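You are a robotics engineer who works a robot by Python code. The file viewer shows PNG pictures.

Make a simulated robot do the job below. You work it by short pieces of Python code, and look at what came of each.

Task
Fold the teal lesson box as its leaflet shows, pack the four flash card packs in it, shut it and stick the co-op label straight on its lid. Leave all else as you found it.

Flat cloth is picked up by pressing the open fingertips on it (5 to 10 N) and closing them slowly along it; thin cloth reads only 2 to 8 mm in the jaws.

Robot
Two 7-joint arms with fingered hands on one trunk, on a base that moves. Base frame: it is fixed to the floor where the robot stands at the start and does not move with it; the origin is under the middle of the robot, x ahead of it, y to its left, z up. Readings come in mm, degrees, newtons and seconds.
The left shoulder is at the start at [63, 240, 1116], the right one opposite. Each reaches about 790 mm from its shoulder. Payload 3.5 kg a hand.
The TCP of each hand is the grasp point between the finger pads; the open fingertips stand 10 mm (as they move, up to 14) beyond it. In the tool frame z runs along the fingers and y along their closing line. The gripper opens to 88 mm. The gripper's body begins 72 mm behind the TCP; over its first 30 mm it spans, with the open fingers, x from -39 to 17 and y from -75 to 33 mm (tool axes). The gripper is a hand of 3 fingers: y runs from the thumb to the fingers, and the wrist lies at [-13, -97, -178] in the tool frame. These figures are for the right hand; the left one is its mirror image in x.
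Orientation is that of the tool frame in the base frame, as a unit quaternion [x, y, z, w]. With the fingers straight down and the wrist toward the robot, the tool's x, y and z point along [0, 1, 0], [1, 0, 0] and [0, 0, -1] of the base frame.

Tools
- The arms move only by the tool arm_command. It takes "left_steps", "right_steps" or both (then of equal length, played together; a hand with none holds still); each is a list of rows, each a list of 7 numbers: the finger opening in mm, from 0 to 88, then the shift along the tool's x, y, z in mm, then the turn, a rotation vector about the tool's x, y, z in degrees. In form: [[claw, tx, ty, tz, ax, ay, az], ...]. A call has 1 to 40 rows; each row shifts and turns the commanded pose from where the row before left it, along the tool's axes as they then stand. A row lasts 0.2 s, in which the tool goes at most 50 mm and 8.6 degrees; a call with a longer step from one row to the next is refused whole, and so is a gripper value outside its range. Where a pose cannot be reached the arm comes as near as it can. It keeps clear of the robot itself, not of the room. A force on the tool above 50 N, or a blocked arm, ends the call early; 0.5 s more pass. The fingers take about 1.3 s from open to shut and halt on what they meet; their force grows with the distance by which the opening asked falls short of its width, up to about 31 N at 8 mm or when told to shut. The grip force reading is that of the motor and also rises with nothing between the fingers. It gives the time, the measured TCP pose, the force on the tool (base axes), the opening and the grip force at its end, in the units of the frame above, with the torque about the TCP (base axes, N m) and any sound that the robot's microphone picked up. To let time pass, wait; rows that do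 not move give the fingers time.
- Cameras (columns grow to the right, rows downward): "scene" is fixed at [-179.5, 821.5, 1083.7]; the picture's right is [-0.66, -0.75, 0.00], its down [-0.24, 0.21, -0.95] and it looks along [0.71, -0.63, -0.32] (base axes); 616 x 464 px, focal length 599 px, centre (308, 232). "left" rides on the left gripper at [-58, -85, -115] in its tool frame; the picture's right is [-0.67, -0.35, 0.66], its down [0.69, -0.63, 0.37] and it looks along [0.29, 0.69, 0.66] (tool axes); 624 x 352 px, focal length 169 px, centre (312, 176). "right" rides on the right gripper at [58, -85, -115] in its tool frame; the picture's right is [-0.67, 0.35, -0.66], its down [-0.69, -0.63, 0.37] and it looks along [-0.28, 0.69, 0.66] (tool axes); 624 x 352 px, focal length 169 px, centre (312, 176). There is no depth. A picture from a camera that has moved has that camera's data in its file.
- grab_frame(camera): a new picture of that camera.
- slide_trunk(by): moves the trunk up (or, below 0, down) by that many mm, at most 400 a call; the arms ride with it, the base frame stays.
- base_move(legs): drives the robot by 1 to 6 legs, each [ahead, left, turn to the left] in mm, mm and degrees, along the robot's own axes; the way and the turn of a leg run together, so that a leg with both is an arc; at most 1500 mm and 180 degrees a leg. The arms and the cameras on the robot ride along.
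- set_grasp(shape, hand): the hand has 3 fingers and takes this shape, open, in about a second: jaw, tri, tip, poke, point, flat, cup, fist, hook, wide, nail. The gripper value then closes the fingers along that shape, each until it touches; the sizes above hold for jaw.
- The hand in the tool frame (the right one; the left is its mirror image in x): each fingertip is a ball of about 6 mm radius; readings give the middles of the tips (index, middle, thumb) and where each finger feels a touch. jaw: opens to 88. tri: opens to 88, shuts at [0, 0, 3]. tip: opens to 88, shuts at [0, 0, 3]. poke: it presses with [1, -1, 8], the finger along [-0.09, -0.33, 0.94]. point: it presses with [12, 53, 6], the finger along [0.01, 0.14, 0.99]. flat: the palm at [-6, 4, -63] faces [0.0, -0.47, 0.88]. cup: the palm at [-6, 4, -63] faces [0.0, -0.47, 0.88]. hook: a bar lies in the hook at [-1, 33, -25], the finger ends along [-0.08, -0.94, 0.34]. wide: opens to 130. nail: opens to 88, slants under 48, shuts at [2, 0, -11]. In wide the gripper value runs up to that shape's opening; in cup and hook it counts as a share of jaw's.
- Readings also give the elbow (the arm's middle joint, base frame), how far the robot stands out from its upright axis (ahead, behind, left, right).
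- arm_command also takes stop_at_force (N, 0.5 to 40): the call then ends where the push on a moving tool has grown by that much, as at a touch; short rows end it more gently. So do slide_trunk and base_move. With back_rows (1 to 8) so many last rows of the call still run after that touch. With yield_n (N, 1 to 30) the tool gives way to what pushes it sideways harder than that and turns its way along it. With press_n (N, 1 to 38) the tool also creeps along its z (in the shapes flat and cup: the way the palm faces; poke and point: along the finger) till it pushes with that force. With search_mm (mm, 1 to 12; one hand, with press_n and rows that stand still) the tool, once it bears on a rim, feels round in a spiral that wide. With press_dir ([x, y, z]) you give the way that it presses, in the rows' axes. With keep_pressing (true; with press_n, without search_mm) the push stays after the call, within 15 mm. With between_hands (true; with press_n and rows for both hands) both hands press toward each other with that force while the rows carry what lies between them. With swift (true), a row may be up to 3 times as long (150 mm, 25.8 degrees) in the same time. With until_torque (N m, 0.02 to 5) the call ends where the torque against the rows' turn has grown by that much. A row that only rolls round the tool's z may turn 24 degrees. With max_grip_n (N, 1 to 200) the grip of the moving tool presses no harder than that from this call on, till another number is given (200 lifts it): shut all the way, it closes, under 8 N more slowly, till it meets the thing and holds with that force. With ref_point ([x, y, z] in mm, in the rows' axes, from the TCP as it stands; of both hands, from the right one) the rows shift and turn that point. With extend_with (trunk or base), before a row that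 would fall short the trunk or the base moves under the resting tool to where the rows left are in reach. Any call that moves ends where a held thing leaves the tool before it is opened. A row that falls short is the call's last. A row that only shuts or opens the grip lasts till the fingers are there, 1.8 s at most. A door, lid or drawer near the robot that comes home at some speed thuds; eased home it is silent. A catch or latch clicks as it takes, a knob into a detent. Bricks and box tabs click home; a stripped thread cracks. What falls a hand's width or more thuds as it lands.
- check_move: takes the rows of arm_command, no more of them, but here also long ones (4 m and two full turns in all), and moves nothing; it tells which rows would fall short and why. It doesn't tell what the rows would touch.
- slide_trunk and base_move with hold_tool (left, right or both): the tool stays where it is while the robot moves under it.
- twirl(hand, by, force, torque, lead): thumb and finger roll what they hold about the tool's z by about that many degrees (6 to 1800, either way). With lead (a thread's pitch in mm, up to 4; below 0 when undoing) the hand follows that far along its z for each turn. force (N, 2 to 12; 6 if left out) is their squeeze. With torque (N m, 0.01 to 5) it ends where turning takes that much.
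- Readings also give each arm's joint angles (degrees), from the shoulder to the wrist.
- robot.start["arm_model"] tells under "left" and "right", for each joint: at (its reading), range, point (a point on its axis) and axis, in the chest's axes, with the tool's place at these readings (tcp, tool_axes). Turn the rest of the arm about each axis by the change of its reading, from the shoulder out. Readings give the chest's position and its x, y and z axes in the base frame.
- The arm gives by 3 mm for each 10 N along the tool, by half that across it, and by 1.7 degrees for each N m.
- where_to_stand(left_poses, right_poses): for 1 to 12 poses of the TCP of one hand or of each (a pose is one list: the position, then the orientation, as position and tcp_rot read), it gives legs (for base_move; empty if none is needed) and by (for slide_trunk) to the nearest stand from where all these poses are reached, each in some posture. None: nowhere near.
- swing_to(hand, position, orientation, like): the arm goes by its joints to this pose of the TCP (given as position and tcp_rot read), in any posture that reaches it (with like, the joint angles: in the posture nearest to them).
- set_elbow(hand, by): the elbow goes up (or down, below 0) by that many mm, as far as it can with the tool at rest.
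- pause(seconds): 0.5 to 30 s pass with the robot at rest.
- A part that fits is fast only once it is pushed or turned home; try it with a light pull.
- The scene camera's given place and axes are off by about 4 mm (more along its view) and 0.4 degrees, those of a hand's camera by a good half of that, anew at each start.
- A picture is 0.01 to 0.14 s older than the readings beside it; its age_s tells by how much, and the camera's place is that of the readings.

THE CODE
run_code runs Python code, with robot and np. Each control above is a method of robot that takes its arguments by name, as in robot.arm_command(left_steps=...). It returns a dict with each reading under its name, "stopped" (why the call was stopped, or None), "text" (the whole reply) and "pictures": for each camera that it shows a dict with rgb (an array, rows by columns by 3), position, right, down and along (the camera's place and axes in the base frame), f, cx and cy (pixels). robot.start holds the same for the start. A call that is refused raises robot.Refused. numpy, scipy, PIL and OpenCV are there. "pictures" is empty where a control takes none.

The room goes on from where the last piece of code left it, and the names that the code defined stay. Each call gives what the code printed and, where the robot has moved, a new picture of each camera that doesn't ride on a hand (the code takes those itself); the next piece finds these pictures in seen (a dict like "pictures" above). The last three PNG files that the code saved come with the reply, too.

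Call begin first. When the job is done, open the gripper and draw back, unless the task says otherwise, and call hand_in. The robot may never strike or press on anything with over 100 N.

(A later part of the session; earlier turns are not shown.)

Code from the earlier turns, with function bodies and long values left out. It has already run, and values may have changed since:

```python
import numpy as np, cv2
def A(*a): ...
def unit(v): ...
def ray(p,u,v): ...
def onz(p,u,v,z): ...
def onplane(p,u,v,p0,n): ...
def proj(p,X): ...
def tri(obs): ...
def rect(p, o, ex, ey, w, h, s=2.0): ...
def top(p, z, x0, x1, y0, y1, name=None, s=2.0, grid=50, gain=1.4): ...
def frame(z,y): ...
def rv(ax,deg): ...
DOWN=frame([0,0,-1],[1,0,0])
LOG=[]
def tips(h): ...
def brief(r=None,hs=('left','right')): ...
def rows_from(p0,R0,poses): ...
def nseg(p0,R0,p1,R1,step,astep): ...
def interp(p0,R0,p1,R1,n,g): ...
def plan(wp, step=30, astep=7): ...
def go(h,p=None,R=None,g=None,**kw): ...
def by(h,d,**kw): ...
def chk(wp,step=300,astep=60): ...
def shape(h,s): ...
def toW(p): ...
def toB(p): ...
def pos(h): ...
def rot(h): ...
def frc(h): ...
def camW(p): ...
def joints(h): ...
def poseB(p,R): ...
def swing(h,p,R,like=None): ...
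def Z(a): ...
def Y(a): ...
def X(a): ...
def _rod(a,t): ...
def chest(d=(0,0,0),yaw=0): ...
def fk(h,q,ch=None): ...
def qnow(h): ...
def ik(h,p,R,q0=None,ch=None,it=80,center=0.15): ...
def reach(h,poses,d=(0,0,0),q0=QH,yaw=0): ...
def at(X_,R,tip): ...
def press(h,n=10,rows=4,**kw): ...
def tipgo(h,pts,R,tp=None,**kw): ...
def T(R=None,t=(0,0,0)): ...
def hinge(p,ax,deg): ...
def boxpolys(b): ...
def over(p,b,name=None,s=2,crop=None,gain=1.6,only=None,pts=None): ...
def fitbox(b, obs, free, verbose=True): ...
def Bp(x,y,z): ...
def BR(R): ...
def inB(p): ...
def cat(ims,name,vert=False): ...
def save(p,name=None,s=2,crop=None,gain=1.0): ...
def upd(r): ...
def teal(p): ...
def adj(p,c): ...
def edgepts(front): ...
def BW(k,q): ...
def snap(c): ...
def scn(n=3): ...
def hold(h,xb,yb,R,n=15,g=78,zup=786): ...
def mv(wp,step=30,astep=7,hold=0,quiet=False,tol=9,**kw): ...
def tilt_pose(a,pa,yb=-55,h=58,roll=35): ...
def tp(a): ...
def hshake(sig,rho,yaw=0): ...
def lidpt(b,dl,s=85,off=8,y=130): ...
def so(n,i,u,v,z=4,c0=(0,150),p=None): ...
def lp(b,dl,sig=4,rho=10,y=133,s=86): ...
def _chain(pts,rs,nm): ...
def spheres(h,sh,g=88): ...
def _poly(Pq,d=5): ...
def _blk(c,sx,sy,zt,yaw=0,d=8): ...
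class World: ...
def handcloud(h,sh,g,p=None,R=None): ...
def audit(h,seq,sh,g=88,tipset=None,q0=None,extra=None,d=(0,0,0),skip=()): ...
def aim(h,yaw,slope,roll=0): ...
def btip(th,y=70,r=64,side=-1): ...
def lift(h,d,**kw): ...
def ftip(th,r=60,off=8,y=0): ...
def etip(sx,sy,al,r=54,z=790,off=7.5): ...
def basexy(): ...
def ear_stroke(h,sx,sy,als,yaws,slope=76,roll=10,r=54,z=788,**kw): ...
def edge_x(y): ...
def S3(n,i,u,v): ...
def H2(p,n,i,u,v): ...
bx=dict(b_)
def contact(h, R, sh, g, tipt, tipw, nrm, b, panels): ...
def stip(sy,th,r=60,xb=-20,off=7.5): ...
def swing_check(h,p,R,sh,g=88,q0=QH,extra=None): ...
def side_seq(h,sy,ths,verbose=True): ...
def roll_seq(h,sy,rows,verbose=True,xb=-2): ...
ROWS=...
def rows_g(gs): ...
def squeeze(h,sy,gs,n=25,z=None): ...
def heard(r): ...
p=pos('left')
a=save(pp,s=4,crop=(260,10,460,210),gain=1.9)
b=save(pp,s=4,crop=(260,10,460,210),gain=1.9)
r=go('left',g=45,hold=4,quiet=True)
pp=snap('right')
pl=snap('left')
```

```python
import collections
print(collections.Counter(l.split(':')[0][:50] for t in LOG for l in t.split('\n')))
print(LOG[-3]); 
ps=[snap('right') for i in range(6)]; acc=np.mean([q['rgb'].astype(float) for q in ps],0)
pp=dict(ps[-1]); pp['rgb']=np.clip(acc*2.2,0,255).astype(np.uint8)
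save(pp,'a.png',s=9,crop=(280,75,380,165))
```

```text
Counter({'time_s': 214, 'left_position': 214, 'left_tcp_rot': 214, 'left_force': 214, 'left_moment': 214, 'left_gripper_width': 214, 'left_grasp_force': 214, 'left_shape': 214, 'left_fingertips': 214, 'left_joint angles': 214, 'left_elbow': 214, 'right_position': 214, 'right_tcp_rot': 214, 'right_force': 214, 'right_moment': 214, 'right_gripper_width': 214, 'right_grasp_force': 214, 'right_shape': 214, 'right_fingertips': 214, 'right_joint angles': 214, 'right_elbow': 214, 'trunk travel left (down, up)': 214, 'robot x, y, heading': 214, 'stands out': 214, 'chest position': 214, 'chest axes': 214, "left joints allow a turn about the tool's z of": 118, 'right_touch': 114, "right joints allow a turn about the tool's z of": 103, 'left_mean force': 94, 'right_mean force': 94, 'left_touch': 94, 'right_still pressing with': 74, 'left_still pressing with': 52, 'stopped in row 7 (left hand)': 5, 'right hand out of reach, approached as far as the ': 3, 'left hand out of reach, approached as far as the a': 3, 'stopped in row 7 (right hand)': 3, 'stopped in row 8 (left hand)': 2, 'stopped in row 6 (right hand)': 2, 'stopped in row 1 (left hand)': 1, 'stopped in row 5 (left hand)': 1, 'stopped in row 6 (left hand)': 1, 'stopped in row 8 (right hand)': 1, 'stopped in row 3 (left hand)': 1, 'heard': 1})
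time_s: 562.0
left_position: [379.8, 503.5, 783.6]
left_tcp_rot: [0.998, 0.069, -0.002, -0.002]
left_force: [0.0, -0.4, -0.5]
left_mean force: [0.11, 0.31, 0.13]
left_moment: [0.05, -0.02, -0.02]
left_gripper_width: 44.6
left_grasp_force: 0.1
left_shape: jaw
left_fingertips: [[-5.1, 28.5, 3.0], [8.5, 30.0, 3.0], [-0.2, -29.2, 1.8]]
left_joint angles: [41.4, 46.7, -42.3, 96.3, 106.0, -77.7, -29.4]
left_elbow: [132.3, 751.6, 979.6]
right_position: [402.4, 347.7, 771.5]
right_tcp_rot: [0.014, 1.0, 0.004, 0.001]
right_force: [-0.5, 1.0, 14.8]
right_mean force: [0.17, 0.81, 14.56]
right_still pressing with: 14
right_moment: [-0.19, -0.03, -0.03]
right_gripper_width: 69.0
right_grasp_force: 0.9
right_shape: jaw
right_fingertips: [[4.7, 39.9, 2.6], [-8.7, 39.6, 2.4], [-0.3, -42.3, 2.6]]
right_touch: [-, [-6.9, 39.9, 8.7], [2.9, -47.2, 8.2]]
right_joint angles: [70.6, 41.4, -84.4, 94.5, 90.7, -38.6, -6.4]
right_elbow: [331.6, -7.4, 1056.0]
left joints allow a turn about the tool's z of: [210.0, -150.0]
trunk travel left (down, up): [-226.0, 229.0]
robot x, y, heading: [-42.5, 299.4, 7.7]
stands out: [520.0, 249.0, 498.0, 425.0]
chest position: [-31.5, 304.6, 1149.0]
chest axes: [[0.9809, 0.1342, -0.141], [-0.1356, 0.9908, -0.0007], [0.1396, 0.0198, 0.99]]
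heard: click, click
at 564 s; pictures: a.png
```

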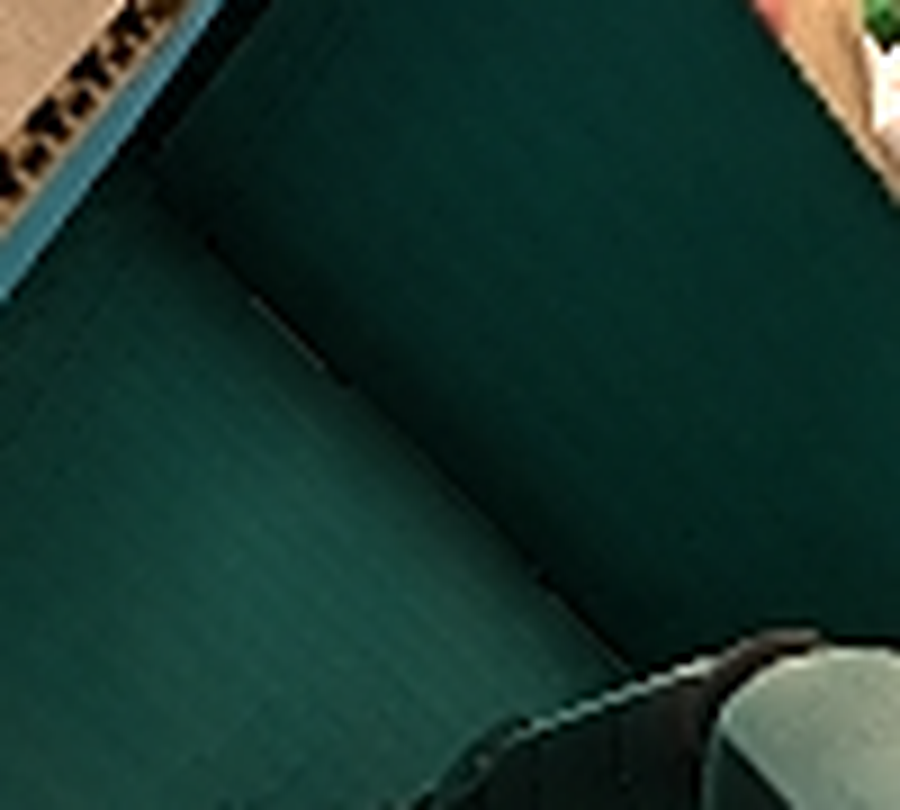

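```python
bx.update(sl=90,il=180,efl=90,ebl=90)
lift('right',190); go('right',Bp(-5,-290,950),aim('right',90,75,0),quiet=True)
s=scn(); pp=snap('right')
RLh=BR(Z(-85)*DOWN)*X(-0.7)
go('left',Bp(-3,42,875),RLh,g=70,quiet=True)
hold('left',-3,42,RLh,n=15,g=70)
pl=snap('left')
over(s,bx,'a.png',s=3,crop=(0,150,440,430)); over(pp,bx,'b.png',s=3,crop=(180,20,520,300)); over(pl,bx,'c.png')
```

```text
STOPPED: stopped in row 3 (right hand): the held thing left the tool; the commanded pose is now the measured one
R p [-63.4 -23.6 795. ] z [0.01, 0.01, -1.0] y [0.16, 0.99, 0.01] F [-0.1  0.3 -0.1] w 70.8 g 0.0
   off right [   1.6   -2.8 -166.5] 0.2
STOPPED: stopped in row 7 (left hand): the force on the tool changed by as much as was asked; the commanded pose now lies on the row's line, as far along as the tool got
   left_touch : [None, [7.0, 41.8, 9.9], [-1.0, -44.2, 9.0]]
L p [-65.4  61.9 771.5] z [0.0, -0.02, -1.0] y [0.09, -1.0, 0.02] F [-0.3  0.2  2.2] w 69.0 g 0.1
   off left [ 0.9 -0.3 11.5] 0.1
   left_touch : [None, [6.6, 40.8, 9.4], [-2.7, -46.9, 7.9]]
L p [-66.2  60.5 771.3] z [0.01, -0.01, -1.0] y [0.09, -1.0, 0.01] F [ 1.4 -0.7 15.5] w 70.3 g 0.0
[[ -4.3  -1.6 768.5]
 [ 10.3   0.5 769. ]
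 [ -6.4  82.1 767.6]]
at 575 s; pictures: scene, a.png, b.png, c.png
```

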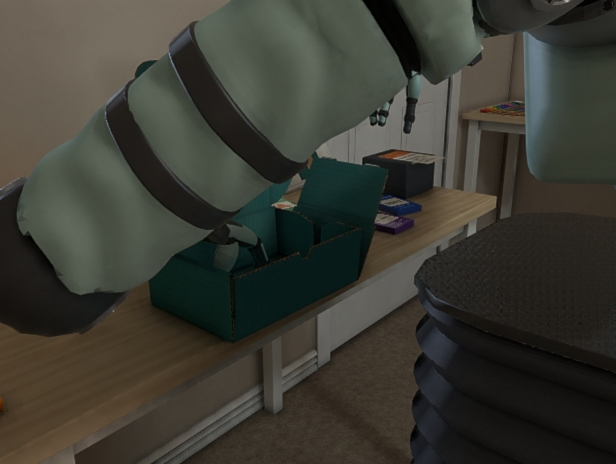

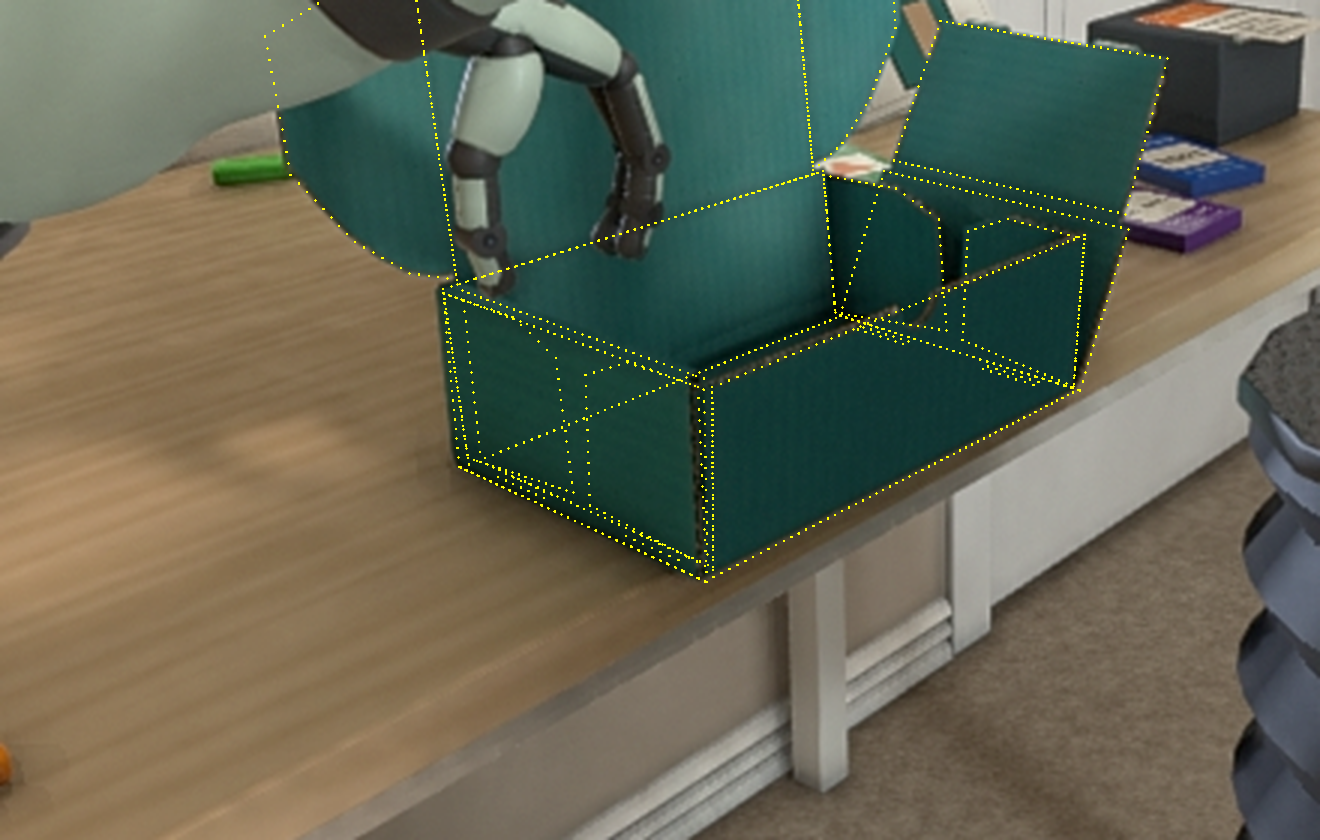

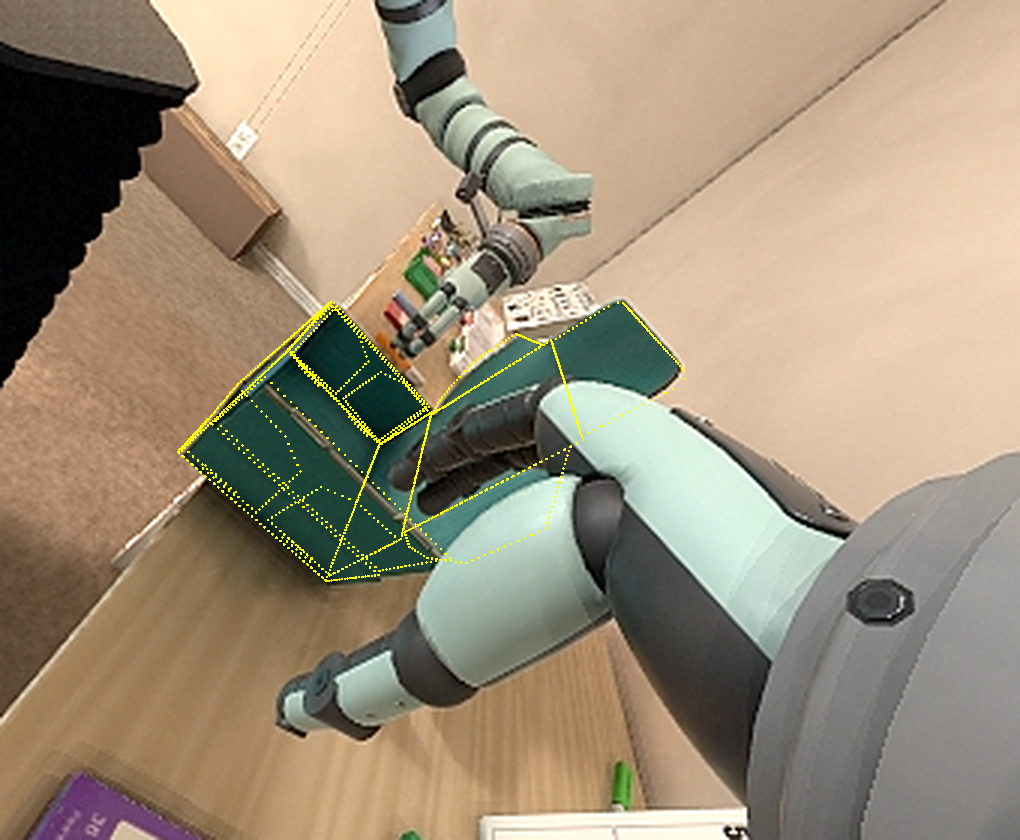

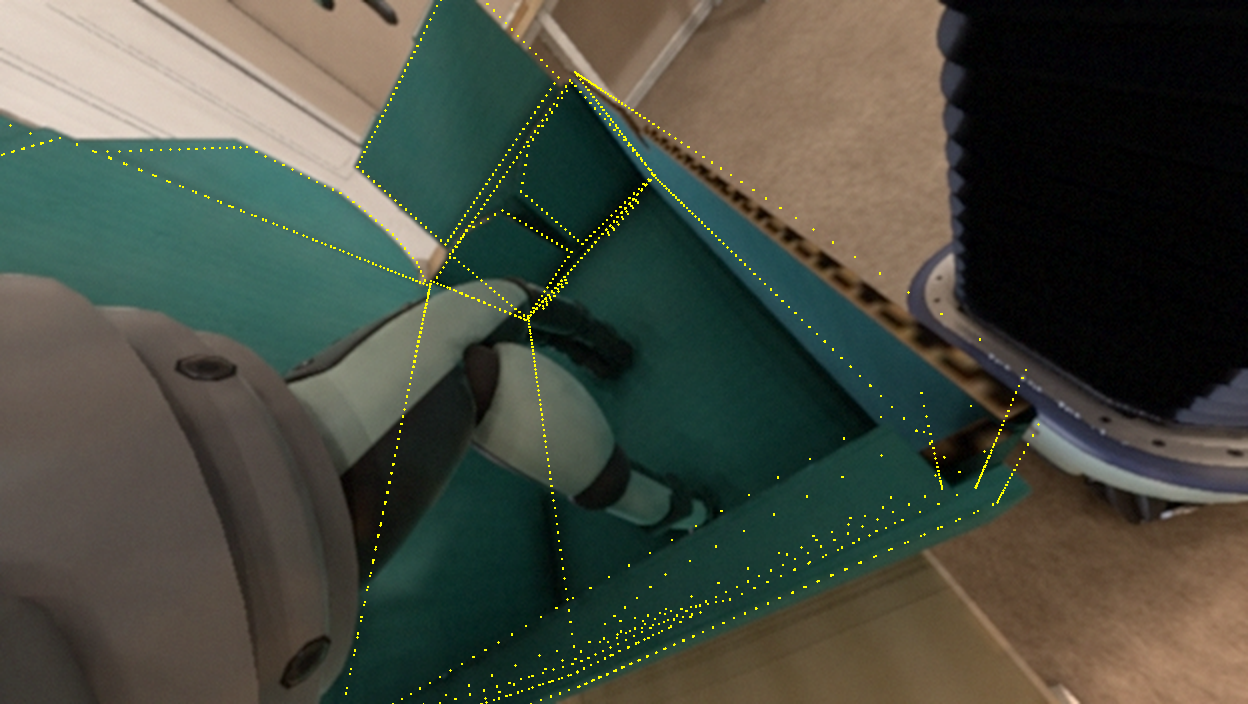

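```python
rs=roll_seq('right',-1,ROWS,False)
ex={'lh':handcloud('left','jaw',70)}
q=qnow('right')
for p_,R_,b_,g_ in rs[::3]:
    q=audit('right',[(p_,R_,b_)],'jaw',g_,q0=q,extra=ex,tipset=[A(5,6+g_/2,3),A(-9,6+g_/2,3),A(0,-6-g_/2,3)])
p_,R_,_,g_=rs[0]
mv({'right':[(p_+A(0,-40,70),R_,58),(p_+A(0,-25,0),R_,58)]},hold=2,quiet=True); joints('right')
ims=[]
for part in (rs[:4],rs[4:6],rs[6:8]):
    r=mv({'right':[(a,b,g) for a,b,_,g in part]},step=5,astep=2,hold=2,quiet=True); print(part[-1][2]['ir'],r['right_mean force'],r.get('right_touch'),frc('left'))
    pl=snap('left'); ims.append(over(pl,part[-1][2],s=2.2,crop=(140,0,370,200),only=['sr','ir']))
    if np.linalg.norm(r['right_mean force'])>6: break
cat(ims,'a.png')
pp=snap('right'); over(pp,rs[7][2],'c.png')
```

```text
[ -64 -200  859] q [  26   37   -7   86  140 -100  -47] err 0 0 elbz 926 (2.0, 'middle', 'ir')
[ -64 -104  876] q [ 29  32 -15  94 128 -87 -42] err 0 0 elbz 915 (13.0, 'middle', 'ir')
[-65 -78 846] q [ 29  28 -17  90 124 -85 -46] err 0 0 elbz 904 (13.0, 'thumb', 'sr')
[-65 -74 819] q [ 38  36 -34  95 109 -76 -34] err 0 0 elbz 944 (9.0, 'thumb', 'sr')
[-65 -87 796] q [ 47  41 -48  95 101 -75 -23] err 0 0 elbz 979 (9.0, 'thumb', 'sr')
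right [29.4, 52.5, -22.7, 83.6, 153.5, -87.7, -61.1] elbow [-327.7 -466.8  976.7]
32 [0.42, -1.82, 0.39] [[8.6, 37.7, 9.1], None, None] [ 0.2  0.6 14.7]
60 [0.5, -1.2, 2.13] [None, [-7.5, 36.4, 11.4], None] [ 0.9 -0.4 15.3]
90 [0.03, -1.34, 1.32] [[5.4, 28.4, 8.4], [-10.1, 33.0, 9.8], [-0.2, -29.3, 5.3]] [-0.4  0.6 15. ]
at 588 s; pictures: scene, a.png, c.png
```

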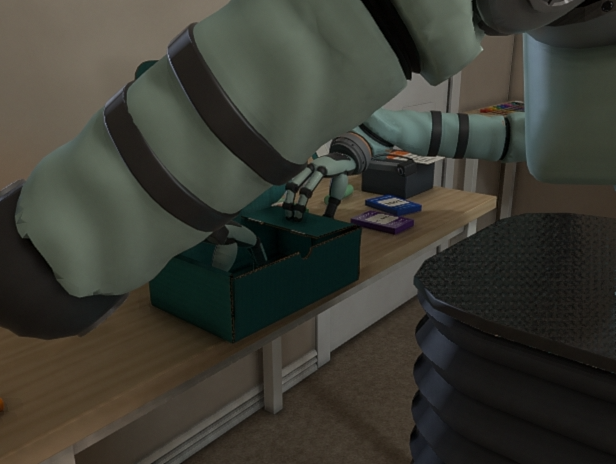

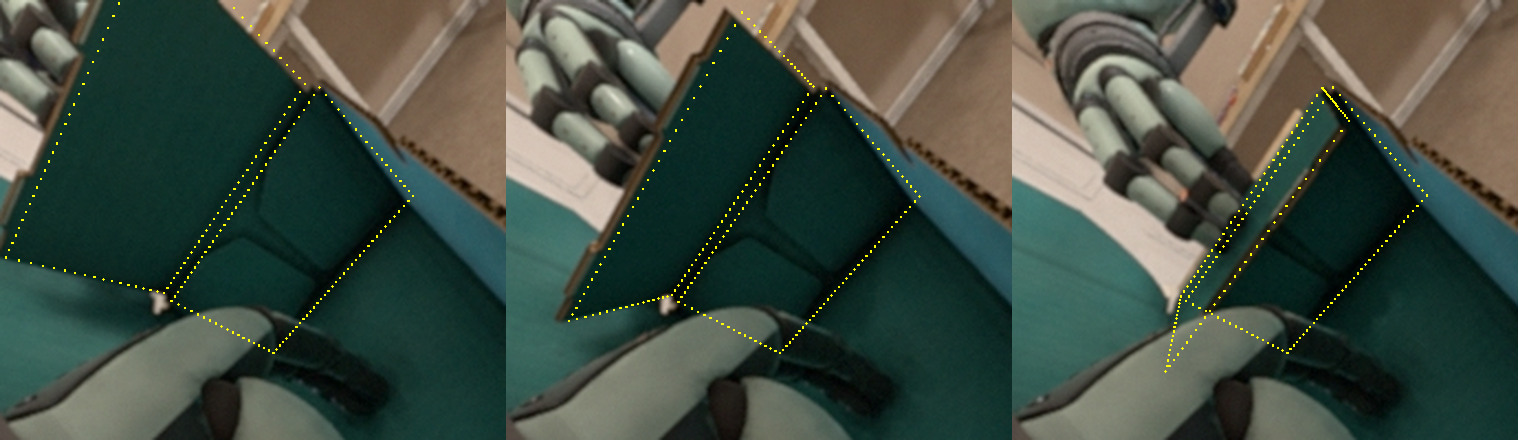

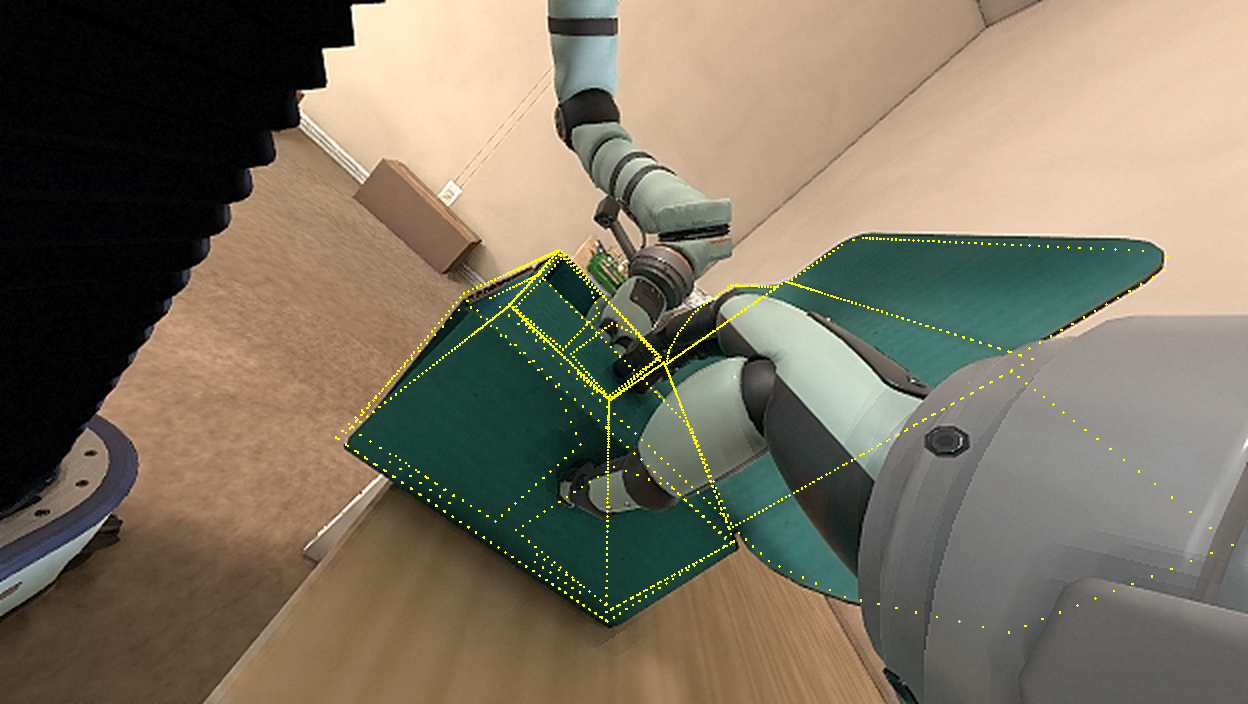

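```python
h='right'
r=mv({h:[(a,b,g) for a,b,_,g in rs[8:9]]},step=4,astep=2,hold=2,quiet=True,max_grip_n=10); print(105,r[h+'_mean force'],r.get(h+'_touch'))
ok=True
for gs in ([54,50,46.5,43],[39.6,36.2,32.8],[29.2,25.6]):
    part=roll_seq(h,-1,rows_g(gs),False)
    r=mv({h:[(a,b,g) for a,b,_,g in part]},step=12,astep=8,hold=3,quiet=True); print(round(part[-1][2]['ir']),r[h+'_mean force'],r.get(h+'_touch'),r[h+'_gripper_width'],r[h+'_grasp_force'])
    if np.linalg.norm(r[h+'_mean force'])>9: ok=False; break
pl=snap('left'); a=save(pl,s=3,crop=(170,10,370,210),gain=1.9)
if ok:
    r=go(h,Bp(-2,-(118-11),pos(h)[2]+1.5),None,17,step=3,hold=4,quiet=True,max_grip_n=18); print(r[h+'_mean force'],r.get(h+'_touch'),r[h+'_gripper_width'],r[h+'_grasp_force'])
    r=go(h,None,None,31,hold=4,quiet=True); print(r[h+'_mean force'],r.get(h+'_touch'),r[h+'_gripper_width'])
    r=go(h,Bp(-1,-108,786),step=2,stop_at_force=5,quiet=True); print(inB(pos(h)),frc(h),r.get(h+'_touch'))
pl=snap('left'); b=save(pl,s=3,crop=(170,10,370,210),gain=1.9); cat([a,b],'a.png')
```

```text
105 [1.05, -1.31, 2.78] [None, [-10.0, 30.7, 8.9], [0.1, -29.7, 5.7]]
135 [-0.33, -1.04, 3.39] [[5.1, 21.3, 7.4], [-10.0, 21.7, 6.1], [0.1, -20.8, 3.2]] 38.1 1.1
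150 [-1.59, -2.07, 1.85] [[5.1, 16.4, 4.7], [-9.0, 16.0, 4.8], [0.5, -16.7, 1.6]] 32.0 1.6
160 [1.32, -1.02, 3.6] [[4.6, 12.6, 4.1], [-8.7, 13.0, 4.5], [0.0, -13.1, 1.7]] 24.8 1.3
[-1.21, 0.96, -0.42] [[5.5, 12.4, 4.0], [-9.2, 11.6, 3.9], [-0.2, -10.9, 1.9]] 19.3 11.0
[-0.61, 1.26, 0.42] [[3.6, 15.2, 4.8], [-9.4, 15.7, 5.8], None] 29.3
[  -1.1 -106.8  787.8] [-0.4  1.9  0.7] [[4.1, 15.7, 3.6], [-9.1, 15.8, 5.4], None]
at 600 s; pictures: scene, a.png
```

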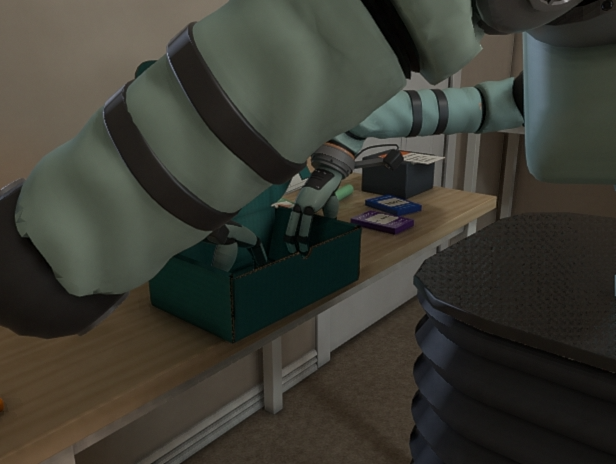

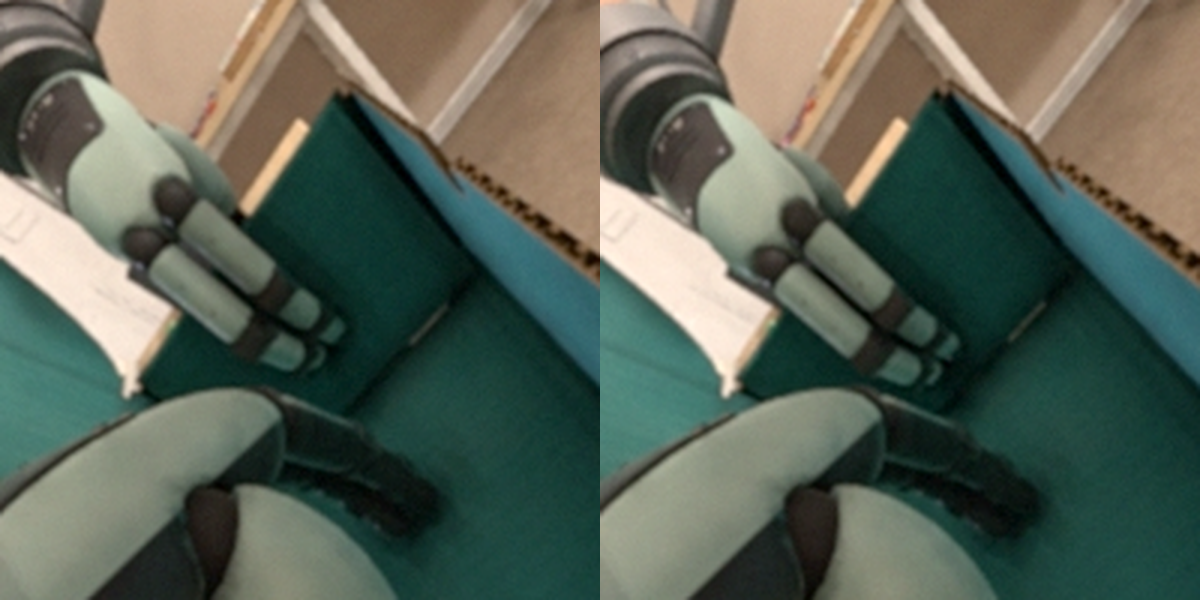

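```python
r=go(h,pos(h)+A(0,-3,0),None,0,step=1,hold=6,quiet=True,max_grip_n=200); print(r[h+'_mean force'],r.get(h+'_touch'),r[h+'_gripper_width'],r[h+'_grasp_force'],heard(r),inB(pos(h)))
pl=snap('left'); a=save(pl,s=3,crop=(170,10,370,210),gain=1.9)
t=r.get(h+'_touch'); gap=t[0][1]-t[2][1]; print('gap',gap)
if gap<11.5:
    r=go(h,g=45,hold=4,quiet=True); print(r.get(h+'_touch'),heard(r))
pl=snap('left'); b=save(pl,s=3,crop=(170,10,370,210),gain=1.9); cat([a,b],'a.png')
```

```text
[1.08, -2.28, 0.03] [[11.8, 7.1, 2.1], [-9.2, 7.1, 0.4], [3.2, -1.7, 0.7]] 11.3 31.2 [] [   0.4 -110.5  786.4]
gap 8.799999999999999
None ['heard: click, click']
at 606 s; pictures: scene, a.png
```

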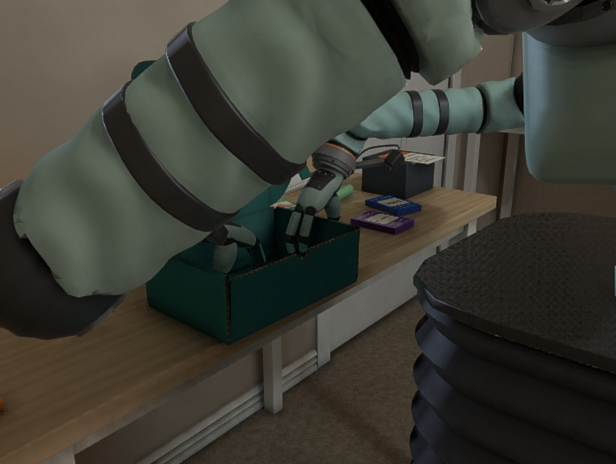

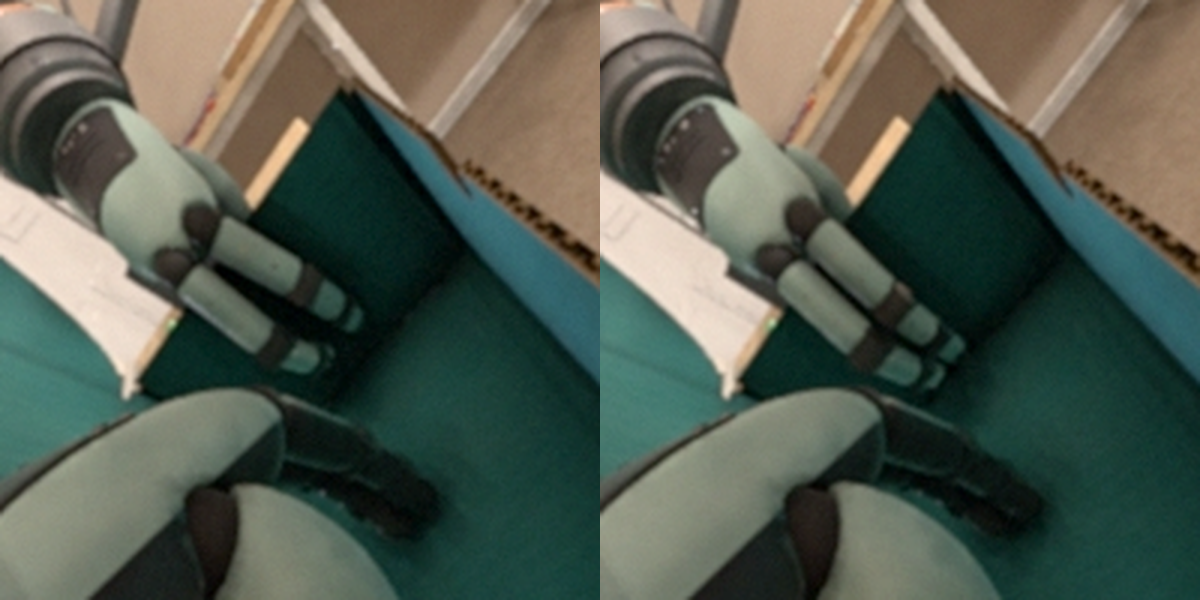

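```python
bx.update(sr=90,ir=180,efr=90,ebr=90,y=23)
lift('right',90); go('right',Bp(-20,-230,930),aim('right',85,80,0),quiet=True)
lift('left',9)
Rs=Y(-12)*Z(-90)*DOWN*X(-0.7)
go('left',Bp(35,5,779),Rs,g=85,step=10,hold=2,quiet=True); print(inB(tips('left')))
print(World(bx).clear('left',Bp(58,5,779),Rs,'jaw',85,tipset=[A(-5,48,3),A(9,48,3),A(0,-48,3)]))
r=go('left',[-25+59,28,779],Rs,step=3,hold=2); print(tips('left'))
go('left',[-25,28,782],Rs,step=8,quiet=True)
lift('left',100)
go('left',[-60,250,960],Z(-60)*DOWN,quiet=True); upd(robot.set_elbow(hand='left',by=120))
b_={**bx,'x':-25}
s=scn(); over(s,b_,'a.png',s=3,crop=(0,50,440,400))
pp=snap('right'); over(pp,b_,'b.png',s=3,crop=(150,20,560,330)); pl=snap('left'); over(pl,b_,'c.png')
```

```text
STOPPED: stopped in row 1 (left hand): the held thing left the tool; the commanded pose is now the measured one
L p [-66.2  63.2 773.8] z [0.0, -0.02, -1.0] y [0.09, -1.0, 0.02] F [-0.1  0.9 -0.1] w 69.1 g 0.0
   off left [-0.8  2.1 -7.3] 0.4
[[ 29.4 -42.2 773.7]
 [ 43.1 -44.7 776.5]
 [ 33.9  52.5 776.5]]
(3.0, 'flange', 'lid')
L p [ 33.6  28.7 781.2] z [0.21, -0.01, -0.98] y [-0.0, -1.0, 0.01] F [-0.6 -0.4  0.3] w 80.6 g 0.0
[[ 29.2 -18.5 777.9]
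 [ 43.5 -20.4 780.2]
 [ 33.3  78.  779. ]]
at 624 s; pictures: scene, a.png, b.png, c.png
```

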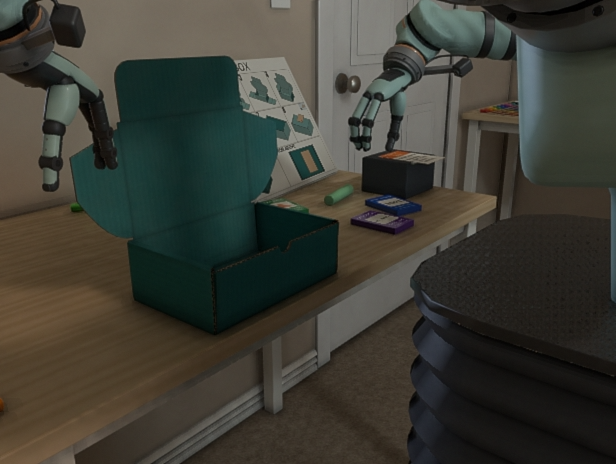

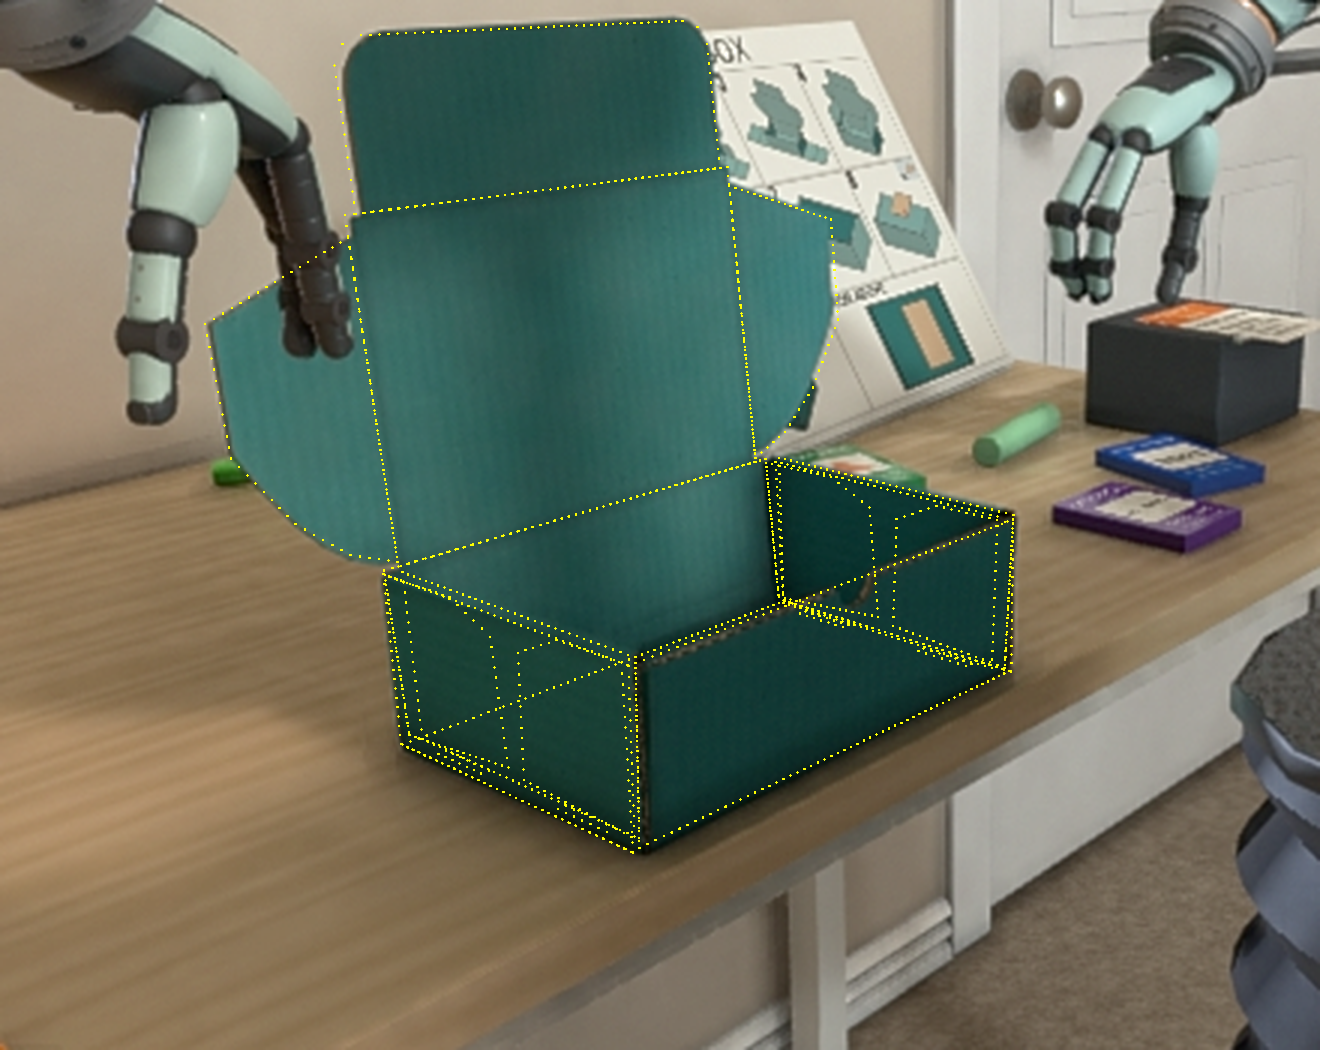

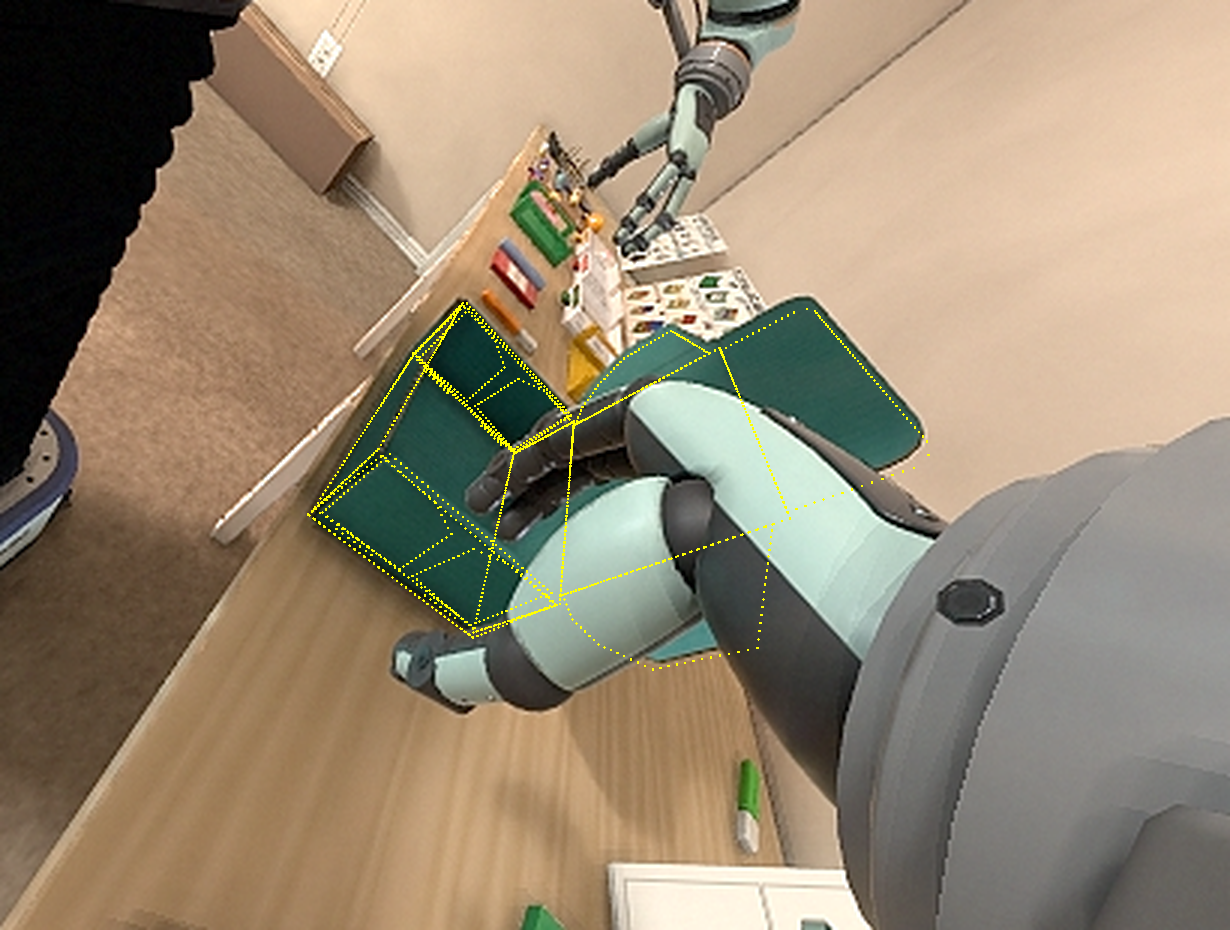

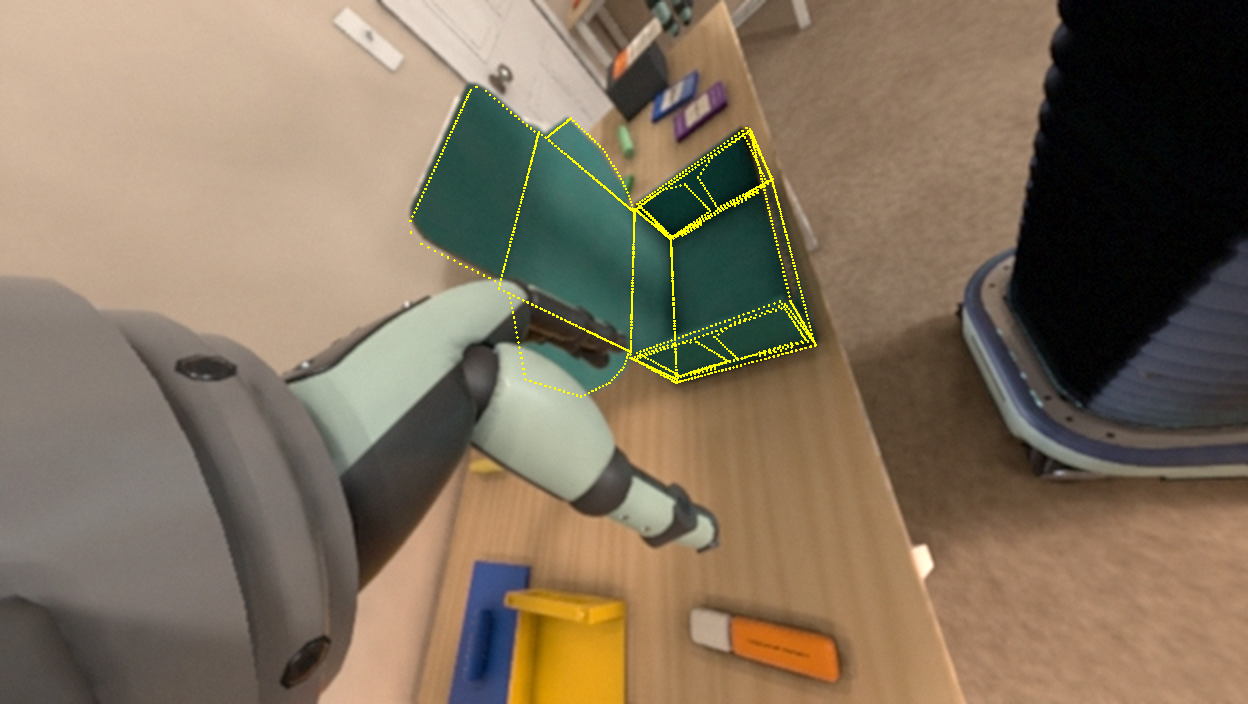

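```python
bx.update(x=-27,b=86,f=86,dl=4)
def tuck_pose(al,lead=0,r=48,y=-80,lid=None,b=None):
    b=bx['b'] if b is None else b; lid=bx.get('lid',0) if lid is None else lid
    c=A(74.5,0,761.5)+77*A(np.cos(np.radians(b)),0,np.sin(np.radians(b)))+147*A(np.cos(np.radians(b+lid)),0,np.sin(np.radians(b+lid)))
    ps=np.radians(b+lid+al); q=c+r*A(np.cos(ps),0,np.sin(ps))+A(0,y,0); ph=ps+np.radians(lead)
    R=BR(frame([0,1,0],[np.sin(ph),0,-np.cos(ph)]))
    return at(Bp(*q),R,[0,-1.5,3]),R,{**bx,'tuck':al}
RL2=BR(Z(-60)*DOWN)*X(-0.7)
ex={'lh':handcloud('left','jaw',70,Bp(-18,35,772),RL2)}
print(World({**bx,'tuck':110},skip=('base',)).clear('left',Bp(-18,35,772),RL2,'jaw',70))
p0,R0,_=tuck_pose(0)
for d in [(0,0,0),(50,0,0)]:
    print(d); q=audit('right',[(p0+A(0,-110,0),R0,bx),(p0,R0,bx)],'jaw',45,extra=ex,d=d)
    audit('right',[tuck_pose(a,10) for a in (20,50,80,105)],'jaw',0,extra=ex,d=d,q0=q,tipset=[A(5,6,3),A(-9,6,3),A(0,-6,3)])
```

```text
(2.0, 'thumb', 'table')
(0, 0, 0)
[  68 -170 1033] q [ 33  30   2  92 110 -60  56] err 0 0 elbz 922 (73.0, 'middle', 'dr')
[  68  -60 1033] q [ 39  29 -16  96  92 -40  65] err 0 0 elbz 930 (21.0, 'thumb', 'tuck')
[  52  -60 1032] q [ 33  11  -1  91 113 -50  11] err 0 0 elbz 886 (10.0, 'thumb', 'tuck')
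[  30  -60 1020] q [ 35   0  12  81 134 -76 -25] err 0 0 elbz 885 (10.0, 'thumb', 'tuck')
[ 17 -60 998] q [  43   -2   21   63  152 -109  -45] err 0 0 elbz 908 (5.0, 'flange', 'dr')
[ 16 -60 977] q [  57   -5   47   44  161 -157  -39] err 2 1 elbz 956 (-10.0, 'flange', 'dr')
(50, 0, 0)
[  68 -170 1033] q [ 25  36  -1 105 110 -52  59] err 0 0 elbz 919 (73.0, 'middle', 'dr')
[  68  -60 1033] q [ 33  36 -21 109  83 -33  76] err 0 0 elbz 931 (21.0, 'thumb', 'tuck')
[  52  -60 1032] q [ 25  16  -6 104 110 -43  14] err 0 0 elbz 873 (10.0, 'thumb', 'tuck')
[  30  -60 1020] q [ 25   2   5  94 134 -70 -24] err 0 0 elbz 863 (10.0, 'thumb', 'tuck')
[ 17 -60 998] q [ 31   0  10  79 154 -99 -47] err 0 0 elbz 876 (5.0, 'flange', 'dr')
[ 16 -60 977] q [  40   -5   23   66  161 -132  -51] err 8 3 elbz 898 (-10.0, 'flange', 'dr')
at 624 s; pictures: none, as the robot has not moved
```

```python
def tuck_pose(al,lead=None,gam=35,r=46,y=-78,lid=None,b=None):
    lead=np.interp(al,[0,12,40,105],[0,10,0,-25]) if lead is None else lead
    b=bx['b'] if b is None else b; lid=bx.get('lid',0) if lid is None else lid
    c=A(74.5,0,761.5)+77*A(np.cos(np.radians(b)),0,np.sin(np.radians(b)))+147*A(np.cos(np.radians(b+lid)),0,np.sin(np.radians(b+lid)))
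    ps=np.radians(b+lid+al); q=c+r*A(np.cos(ps),0,np.sin(ps))+A(0,y,0); ph=ps+np.radians(lead); gm=np.radians(gam)
    R=BR(frame(np.cos(gm)*A(0,1,0)-np.sin(gm)*A(np.cos(ph),0,np.sin(ph)),[np.sin(ph),0,-np.cos(ph)]))
    return at(Bp(*q),R,[0,-1.5,3]),R,{**bx,'tuck':al}
for gam in (20,35):
    p0,R0,_=tuck_pose(0,gam=gam)
    print(gam); q=audit('right',[(p0-R0.apply([0,0,90]),R0,bx),(p0,R0,bx)],'jaw',45,extra=ex)
    audit('right',[tuck_pose(a,gam=gam) for a in (12,40,70,90,105)],'jaw',0,extra=ex,q0=q,tipset=[A(5,6,3),A(-9,6,3),A(0,-6,3)])
```

```text
20
[  71 -142 1062] q [ 48  55 -24  98 104 -47  69] err 0 0 elbz 1035 (65.0, 'thumb', 'tuck')
[  68  -57 1032] q [ 51  44 -30  99  84 -45  82] err 0 0 elbz 1005 (21.0, 'thumb', 'tuck')
[  58  -57 1032] q [ 44  43 -31 103  72 -25  62] err 0 0 elbz 980 (11.0, 'thumb', 'tuck')
[  37  -57 1024] q [ 42  48 -39 105  58   0  50] err 0 0 elbz 983 (11.0, 'thumb', 'tuck')
[  22  -58 1005] q [ 40  47 -45 101  37  23  42] err 0 0 elbz 974 (9.0, 'thumb', 'tuck')
[ 17 -58 990] q [ 39  43 -45  93  21  38  38] err 0 0 elbz 958 (8.0, 'thumb', 'tuck')
[ 18 -58 978] q [ 38  39 -44  86   9  49  34] err 0 0 elbz 945 (7.0, 'thumb', 'tuck')
35
[  72 -131 1084] q [ 65  63 -39  99 102 -53  78] err 0 0 elbz 1110 (64.0, 'thumb', 'tuck')
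[  68  -57 1032] q [ 61  50 -40 100  83 -54  90] err 0 0 elbz 1058 (21.0, 'thumb', 'tuck')
[  58  -57 1033] q [ 46  40 -26 109  59 -48  77] err 0 0 elbz 979 (12.0, 'thumb', 'tuck')
[  37  -57 1024] q [ 34  35 -23 113  45 -33  60] err 0 0 elbz 930 (11.0, 'thumb', 'tuck')
[  21  -57 1006] q [ 28  34 -27 111  32  -7  41] err 0 0 elbz 910 (9.0, 'thumb', 'tuck')
[ 17 -57 990] q [ 27  34 -31 105  25  14  29] err 0 0 elbz 910 (7.0, 'thumb', 'tuck')
[ 17 -57 978] q [ 29  34 -35  98  18  30  21] err 0 0 elbz 911 (6.0, 'thumb', 'tuck')
at 624 s; pictures: none, as the robot has not moved
```

```python
import inspect
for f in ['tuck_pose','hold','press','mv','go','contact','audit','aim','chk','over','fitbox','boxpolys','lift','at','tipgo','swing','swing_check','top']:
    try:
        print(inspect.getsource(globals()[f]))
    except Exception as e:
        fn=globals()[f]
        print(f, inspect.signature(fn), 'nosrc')
print(bx)
brief()
p=scn(); over(p,bx,'a.png',2)
```

```text
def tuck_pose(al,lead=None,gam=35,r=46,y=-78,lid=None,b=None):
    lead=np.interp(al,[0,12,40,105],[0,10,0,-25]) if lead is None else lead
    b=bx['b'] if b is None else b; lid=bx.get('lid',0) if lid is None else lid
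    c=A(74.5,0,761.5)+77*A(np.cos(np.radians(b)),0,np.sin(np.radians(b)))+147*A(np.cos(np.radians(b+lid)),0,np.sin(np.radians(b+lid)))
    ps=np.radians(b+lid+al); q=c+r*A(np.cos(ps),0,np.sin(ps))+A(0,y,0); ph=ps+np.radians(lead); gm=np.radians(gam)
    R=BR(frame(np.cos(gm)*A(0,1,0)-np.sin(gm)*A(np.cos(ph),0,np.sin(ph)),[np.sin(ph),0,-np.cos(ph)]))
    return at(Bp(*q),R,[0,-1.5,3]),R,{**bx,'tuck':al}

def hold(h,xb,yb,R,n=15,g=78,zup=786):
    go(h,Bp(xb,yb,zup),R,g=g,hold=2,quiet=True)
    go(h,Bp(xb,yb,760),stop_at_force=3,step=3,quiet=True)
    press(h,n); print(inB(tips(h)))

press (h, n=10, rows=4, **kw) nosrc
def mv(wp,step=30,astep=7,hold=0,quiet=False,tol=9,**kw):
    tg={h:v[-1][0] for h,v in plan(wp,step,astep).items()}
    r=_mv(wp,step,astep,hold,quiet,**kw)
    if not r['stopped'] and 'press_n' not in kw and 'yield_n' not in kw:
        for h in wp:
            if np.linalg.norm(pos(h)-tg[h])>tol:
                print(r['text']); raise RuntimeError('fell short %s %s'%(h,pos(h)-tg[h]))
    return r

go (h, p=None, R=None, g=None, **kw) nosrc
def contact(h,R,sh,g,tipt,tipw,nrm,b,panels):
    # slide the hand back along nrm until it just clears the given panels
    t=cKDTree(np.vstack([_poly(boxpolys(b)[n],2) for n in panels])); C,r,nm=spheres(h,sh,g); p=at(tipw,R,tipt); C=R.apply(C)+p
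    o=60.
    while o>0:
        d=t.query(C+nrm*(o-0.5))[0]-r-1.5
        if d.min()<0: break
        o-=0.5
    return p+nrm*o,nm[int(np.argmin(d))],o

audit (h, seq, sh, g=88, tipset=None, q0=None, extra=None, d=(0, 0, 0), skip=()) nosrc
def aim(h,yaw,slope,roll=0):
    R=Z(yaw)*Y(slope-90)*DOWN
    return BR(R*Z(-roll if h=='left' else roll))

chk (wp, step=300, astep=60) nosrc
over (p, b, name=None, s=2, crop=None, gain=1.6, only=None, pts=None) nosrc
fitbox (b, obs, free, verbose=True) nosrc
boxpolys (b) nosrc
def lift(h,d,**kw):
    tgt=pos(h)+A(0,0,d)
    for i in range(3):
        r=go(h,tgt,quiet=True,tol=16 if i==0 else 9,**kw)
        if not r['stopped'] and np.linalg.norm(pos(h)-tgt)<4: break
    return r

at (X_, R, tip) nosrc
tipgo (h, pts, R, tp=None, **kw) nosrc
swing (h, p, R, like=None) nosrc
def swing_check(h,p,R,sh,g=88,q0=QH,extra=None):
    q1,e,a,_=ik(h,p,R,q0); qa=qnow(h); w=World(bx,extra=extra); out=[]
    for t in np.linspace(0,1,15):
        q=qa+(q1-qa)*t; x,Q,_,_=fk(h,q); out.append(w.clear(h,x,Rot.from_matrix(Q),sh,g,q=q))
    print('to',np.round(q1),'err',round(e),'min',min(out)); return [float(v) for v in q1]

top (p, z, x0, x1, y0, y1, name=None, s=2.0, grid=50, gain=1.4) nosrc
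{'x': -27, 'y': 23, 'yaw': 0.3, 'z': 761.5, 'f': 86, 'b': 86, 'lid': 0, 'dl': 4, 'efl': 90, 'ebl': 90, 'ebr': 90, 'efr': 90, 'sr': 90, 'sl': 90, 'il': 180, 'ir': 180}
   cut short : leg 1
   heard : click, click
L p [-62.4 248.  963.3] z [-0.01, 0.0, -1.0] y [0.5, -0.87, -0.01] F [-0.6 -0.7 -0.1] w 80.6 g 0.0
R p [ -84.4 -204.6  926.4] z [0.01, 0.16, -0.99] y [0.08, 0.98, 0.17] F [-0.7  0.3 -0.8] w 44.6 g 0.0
at 624 s; pictures: a.png
```

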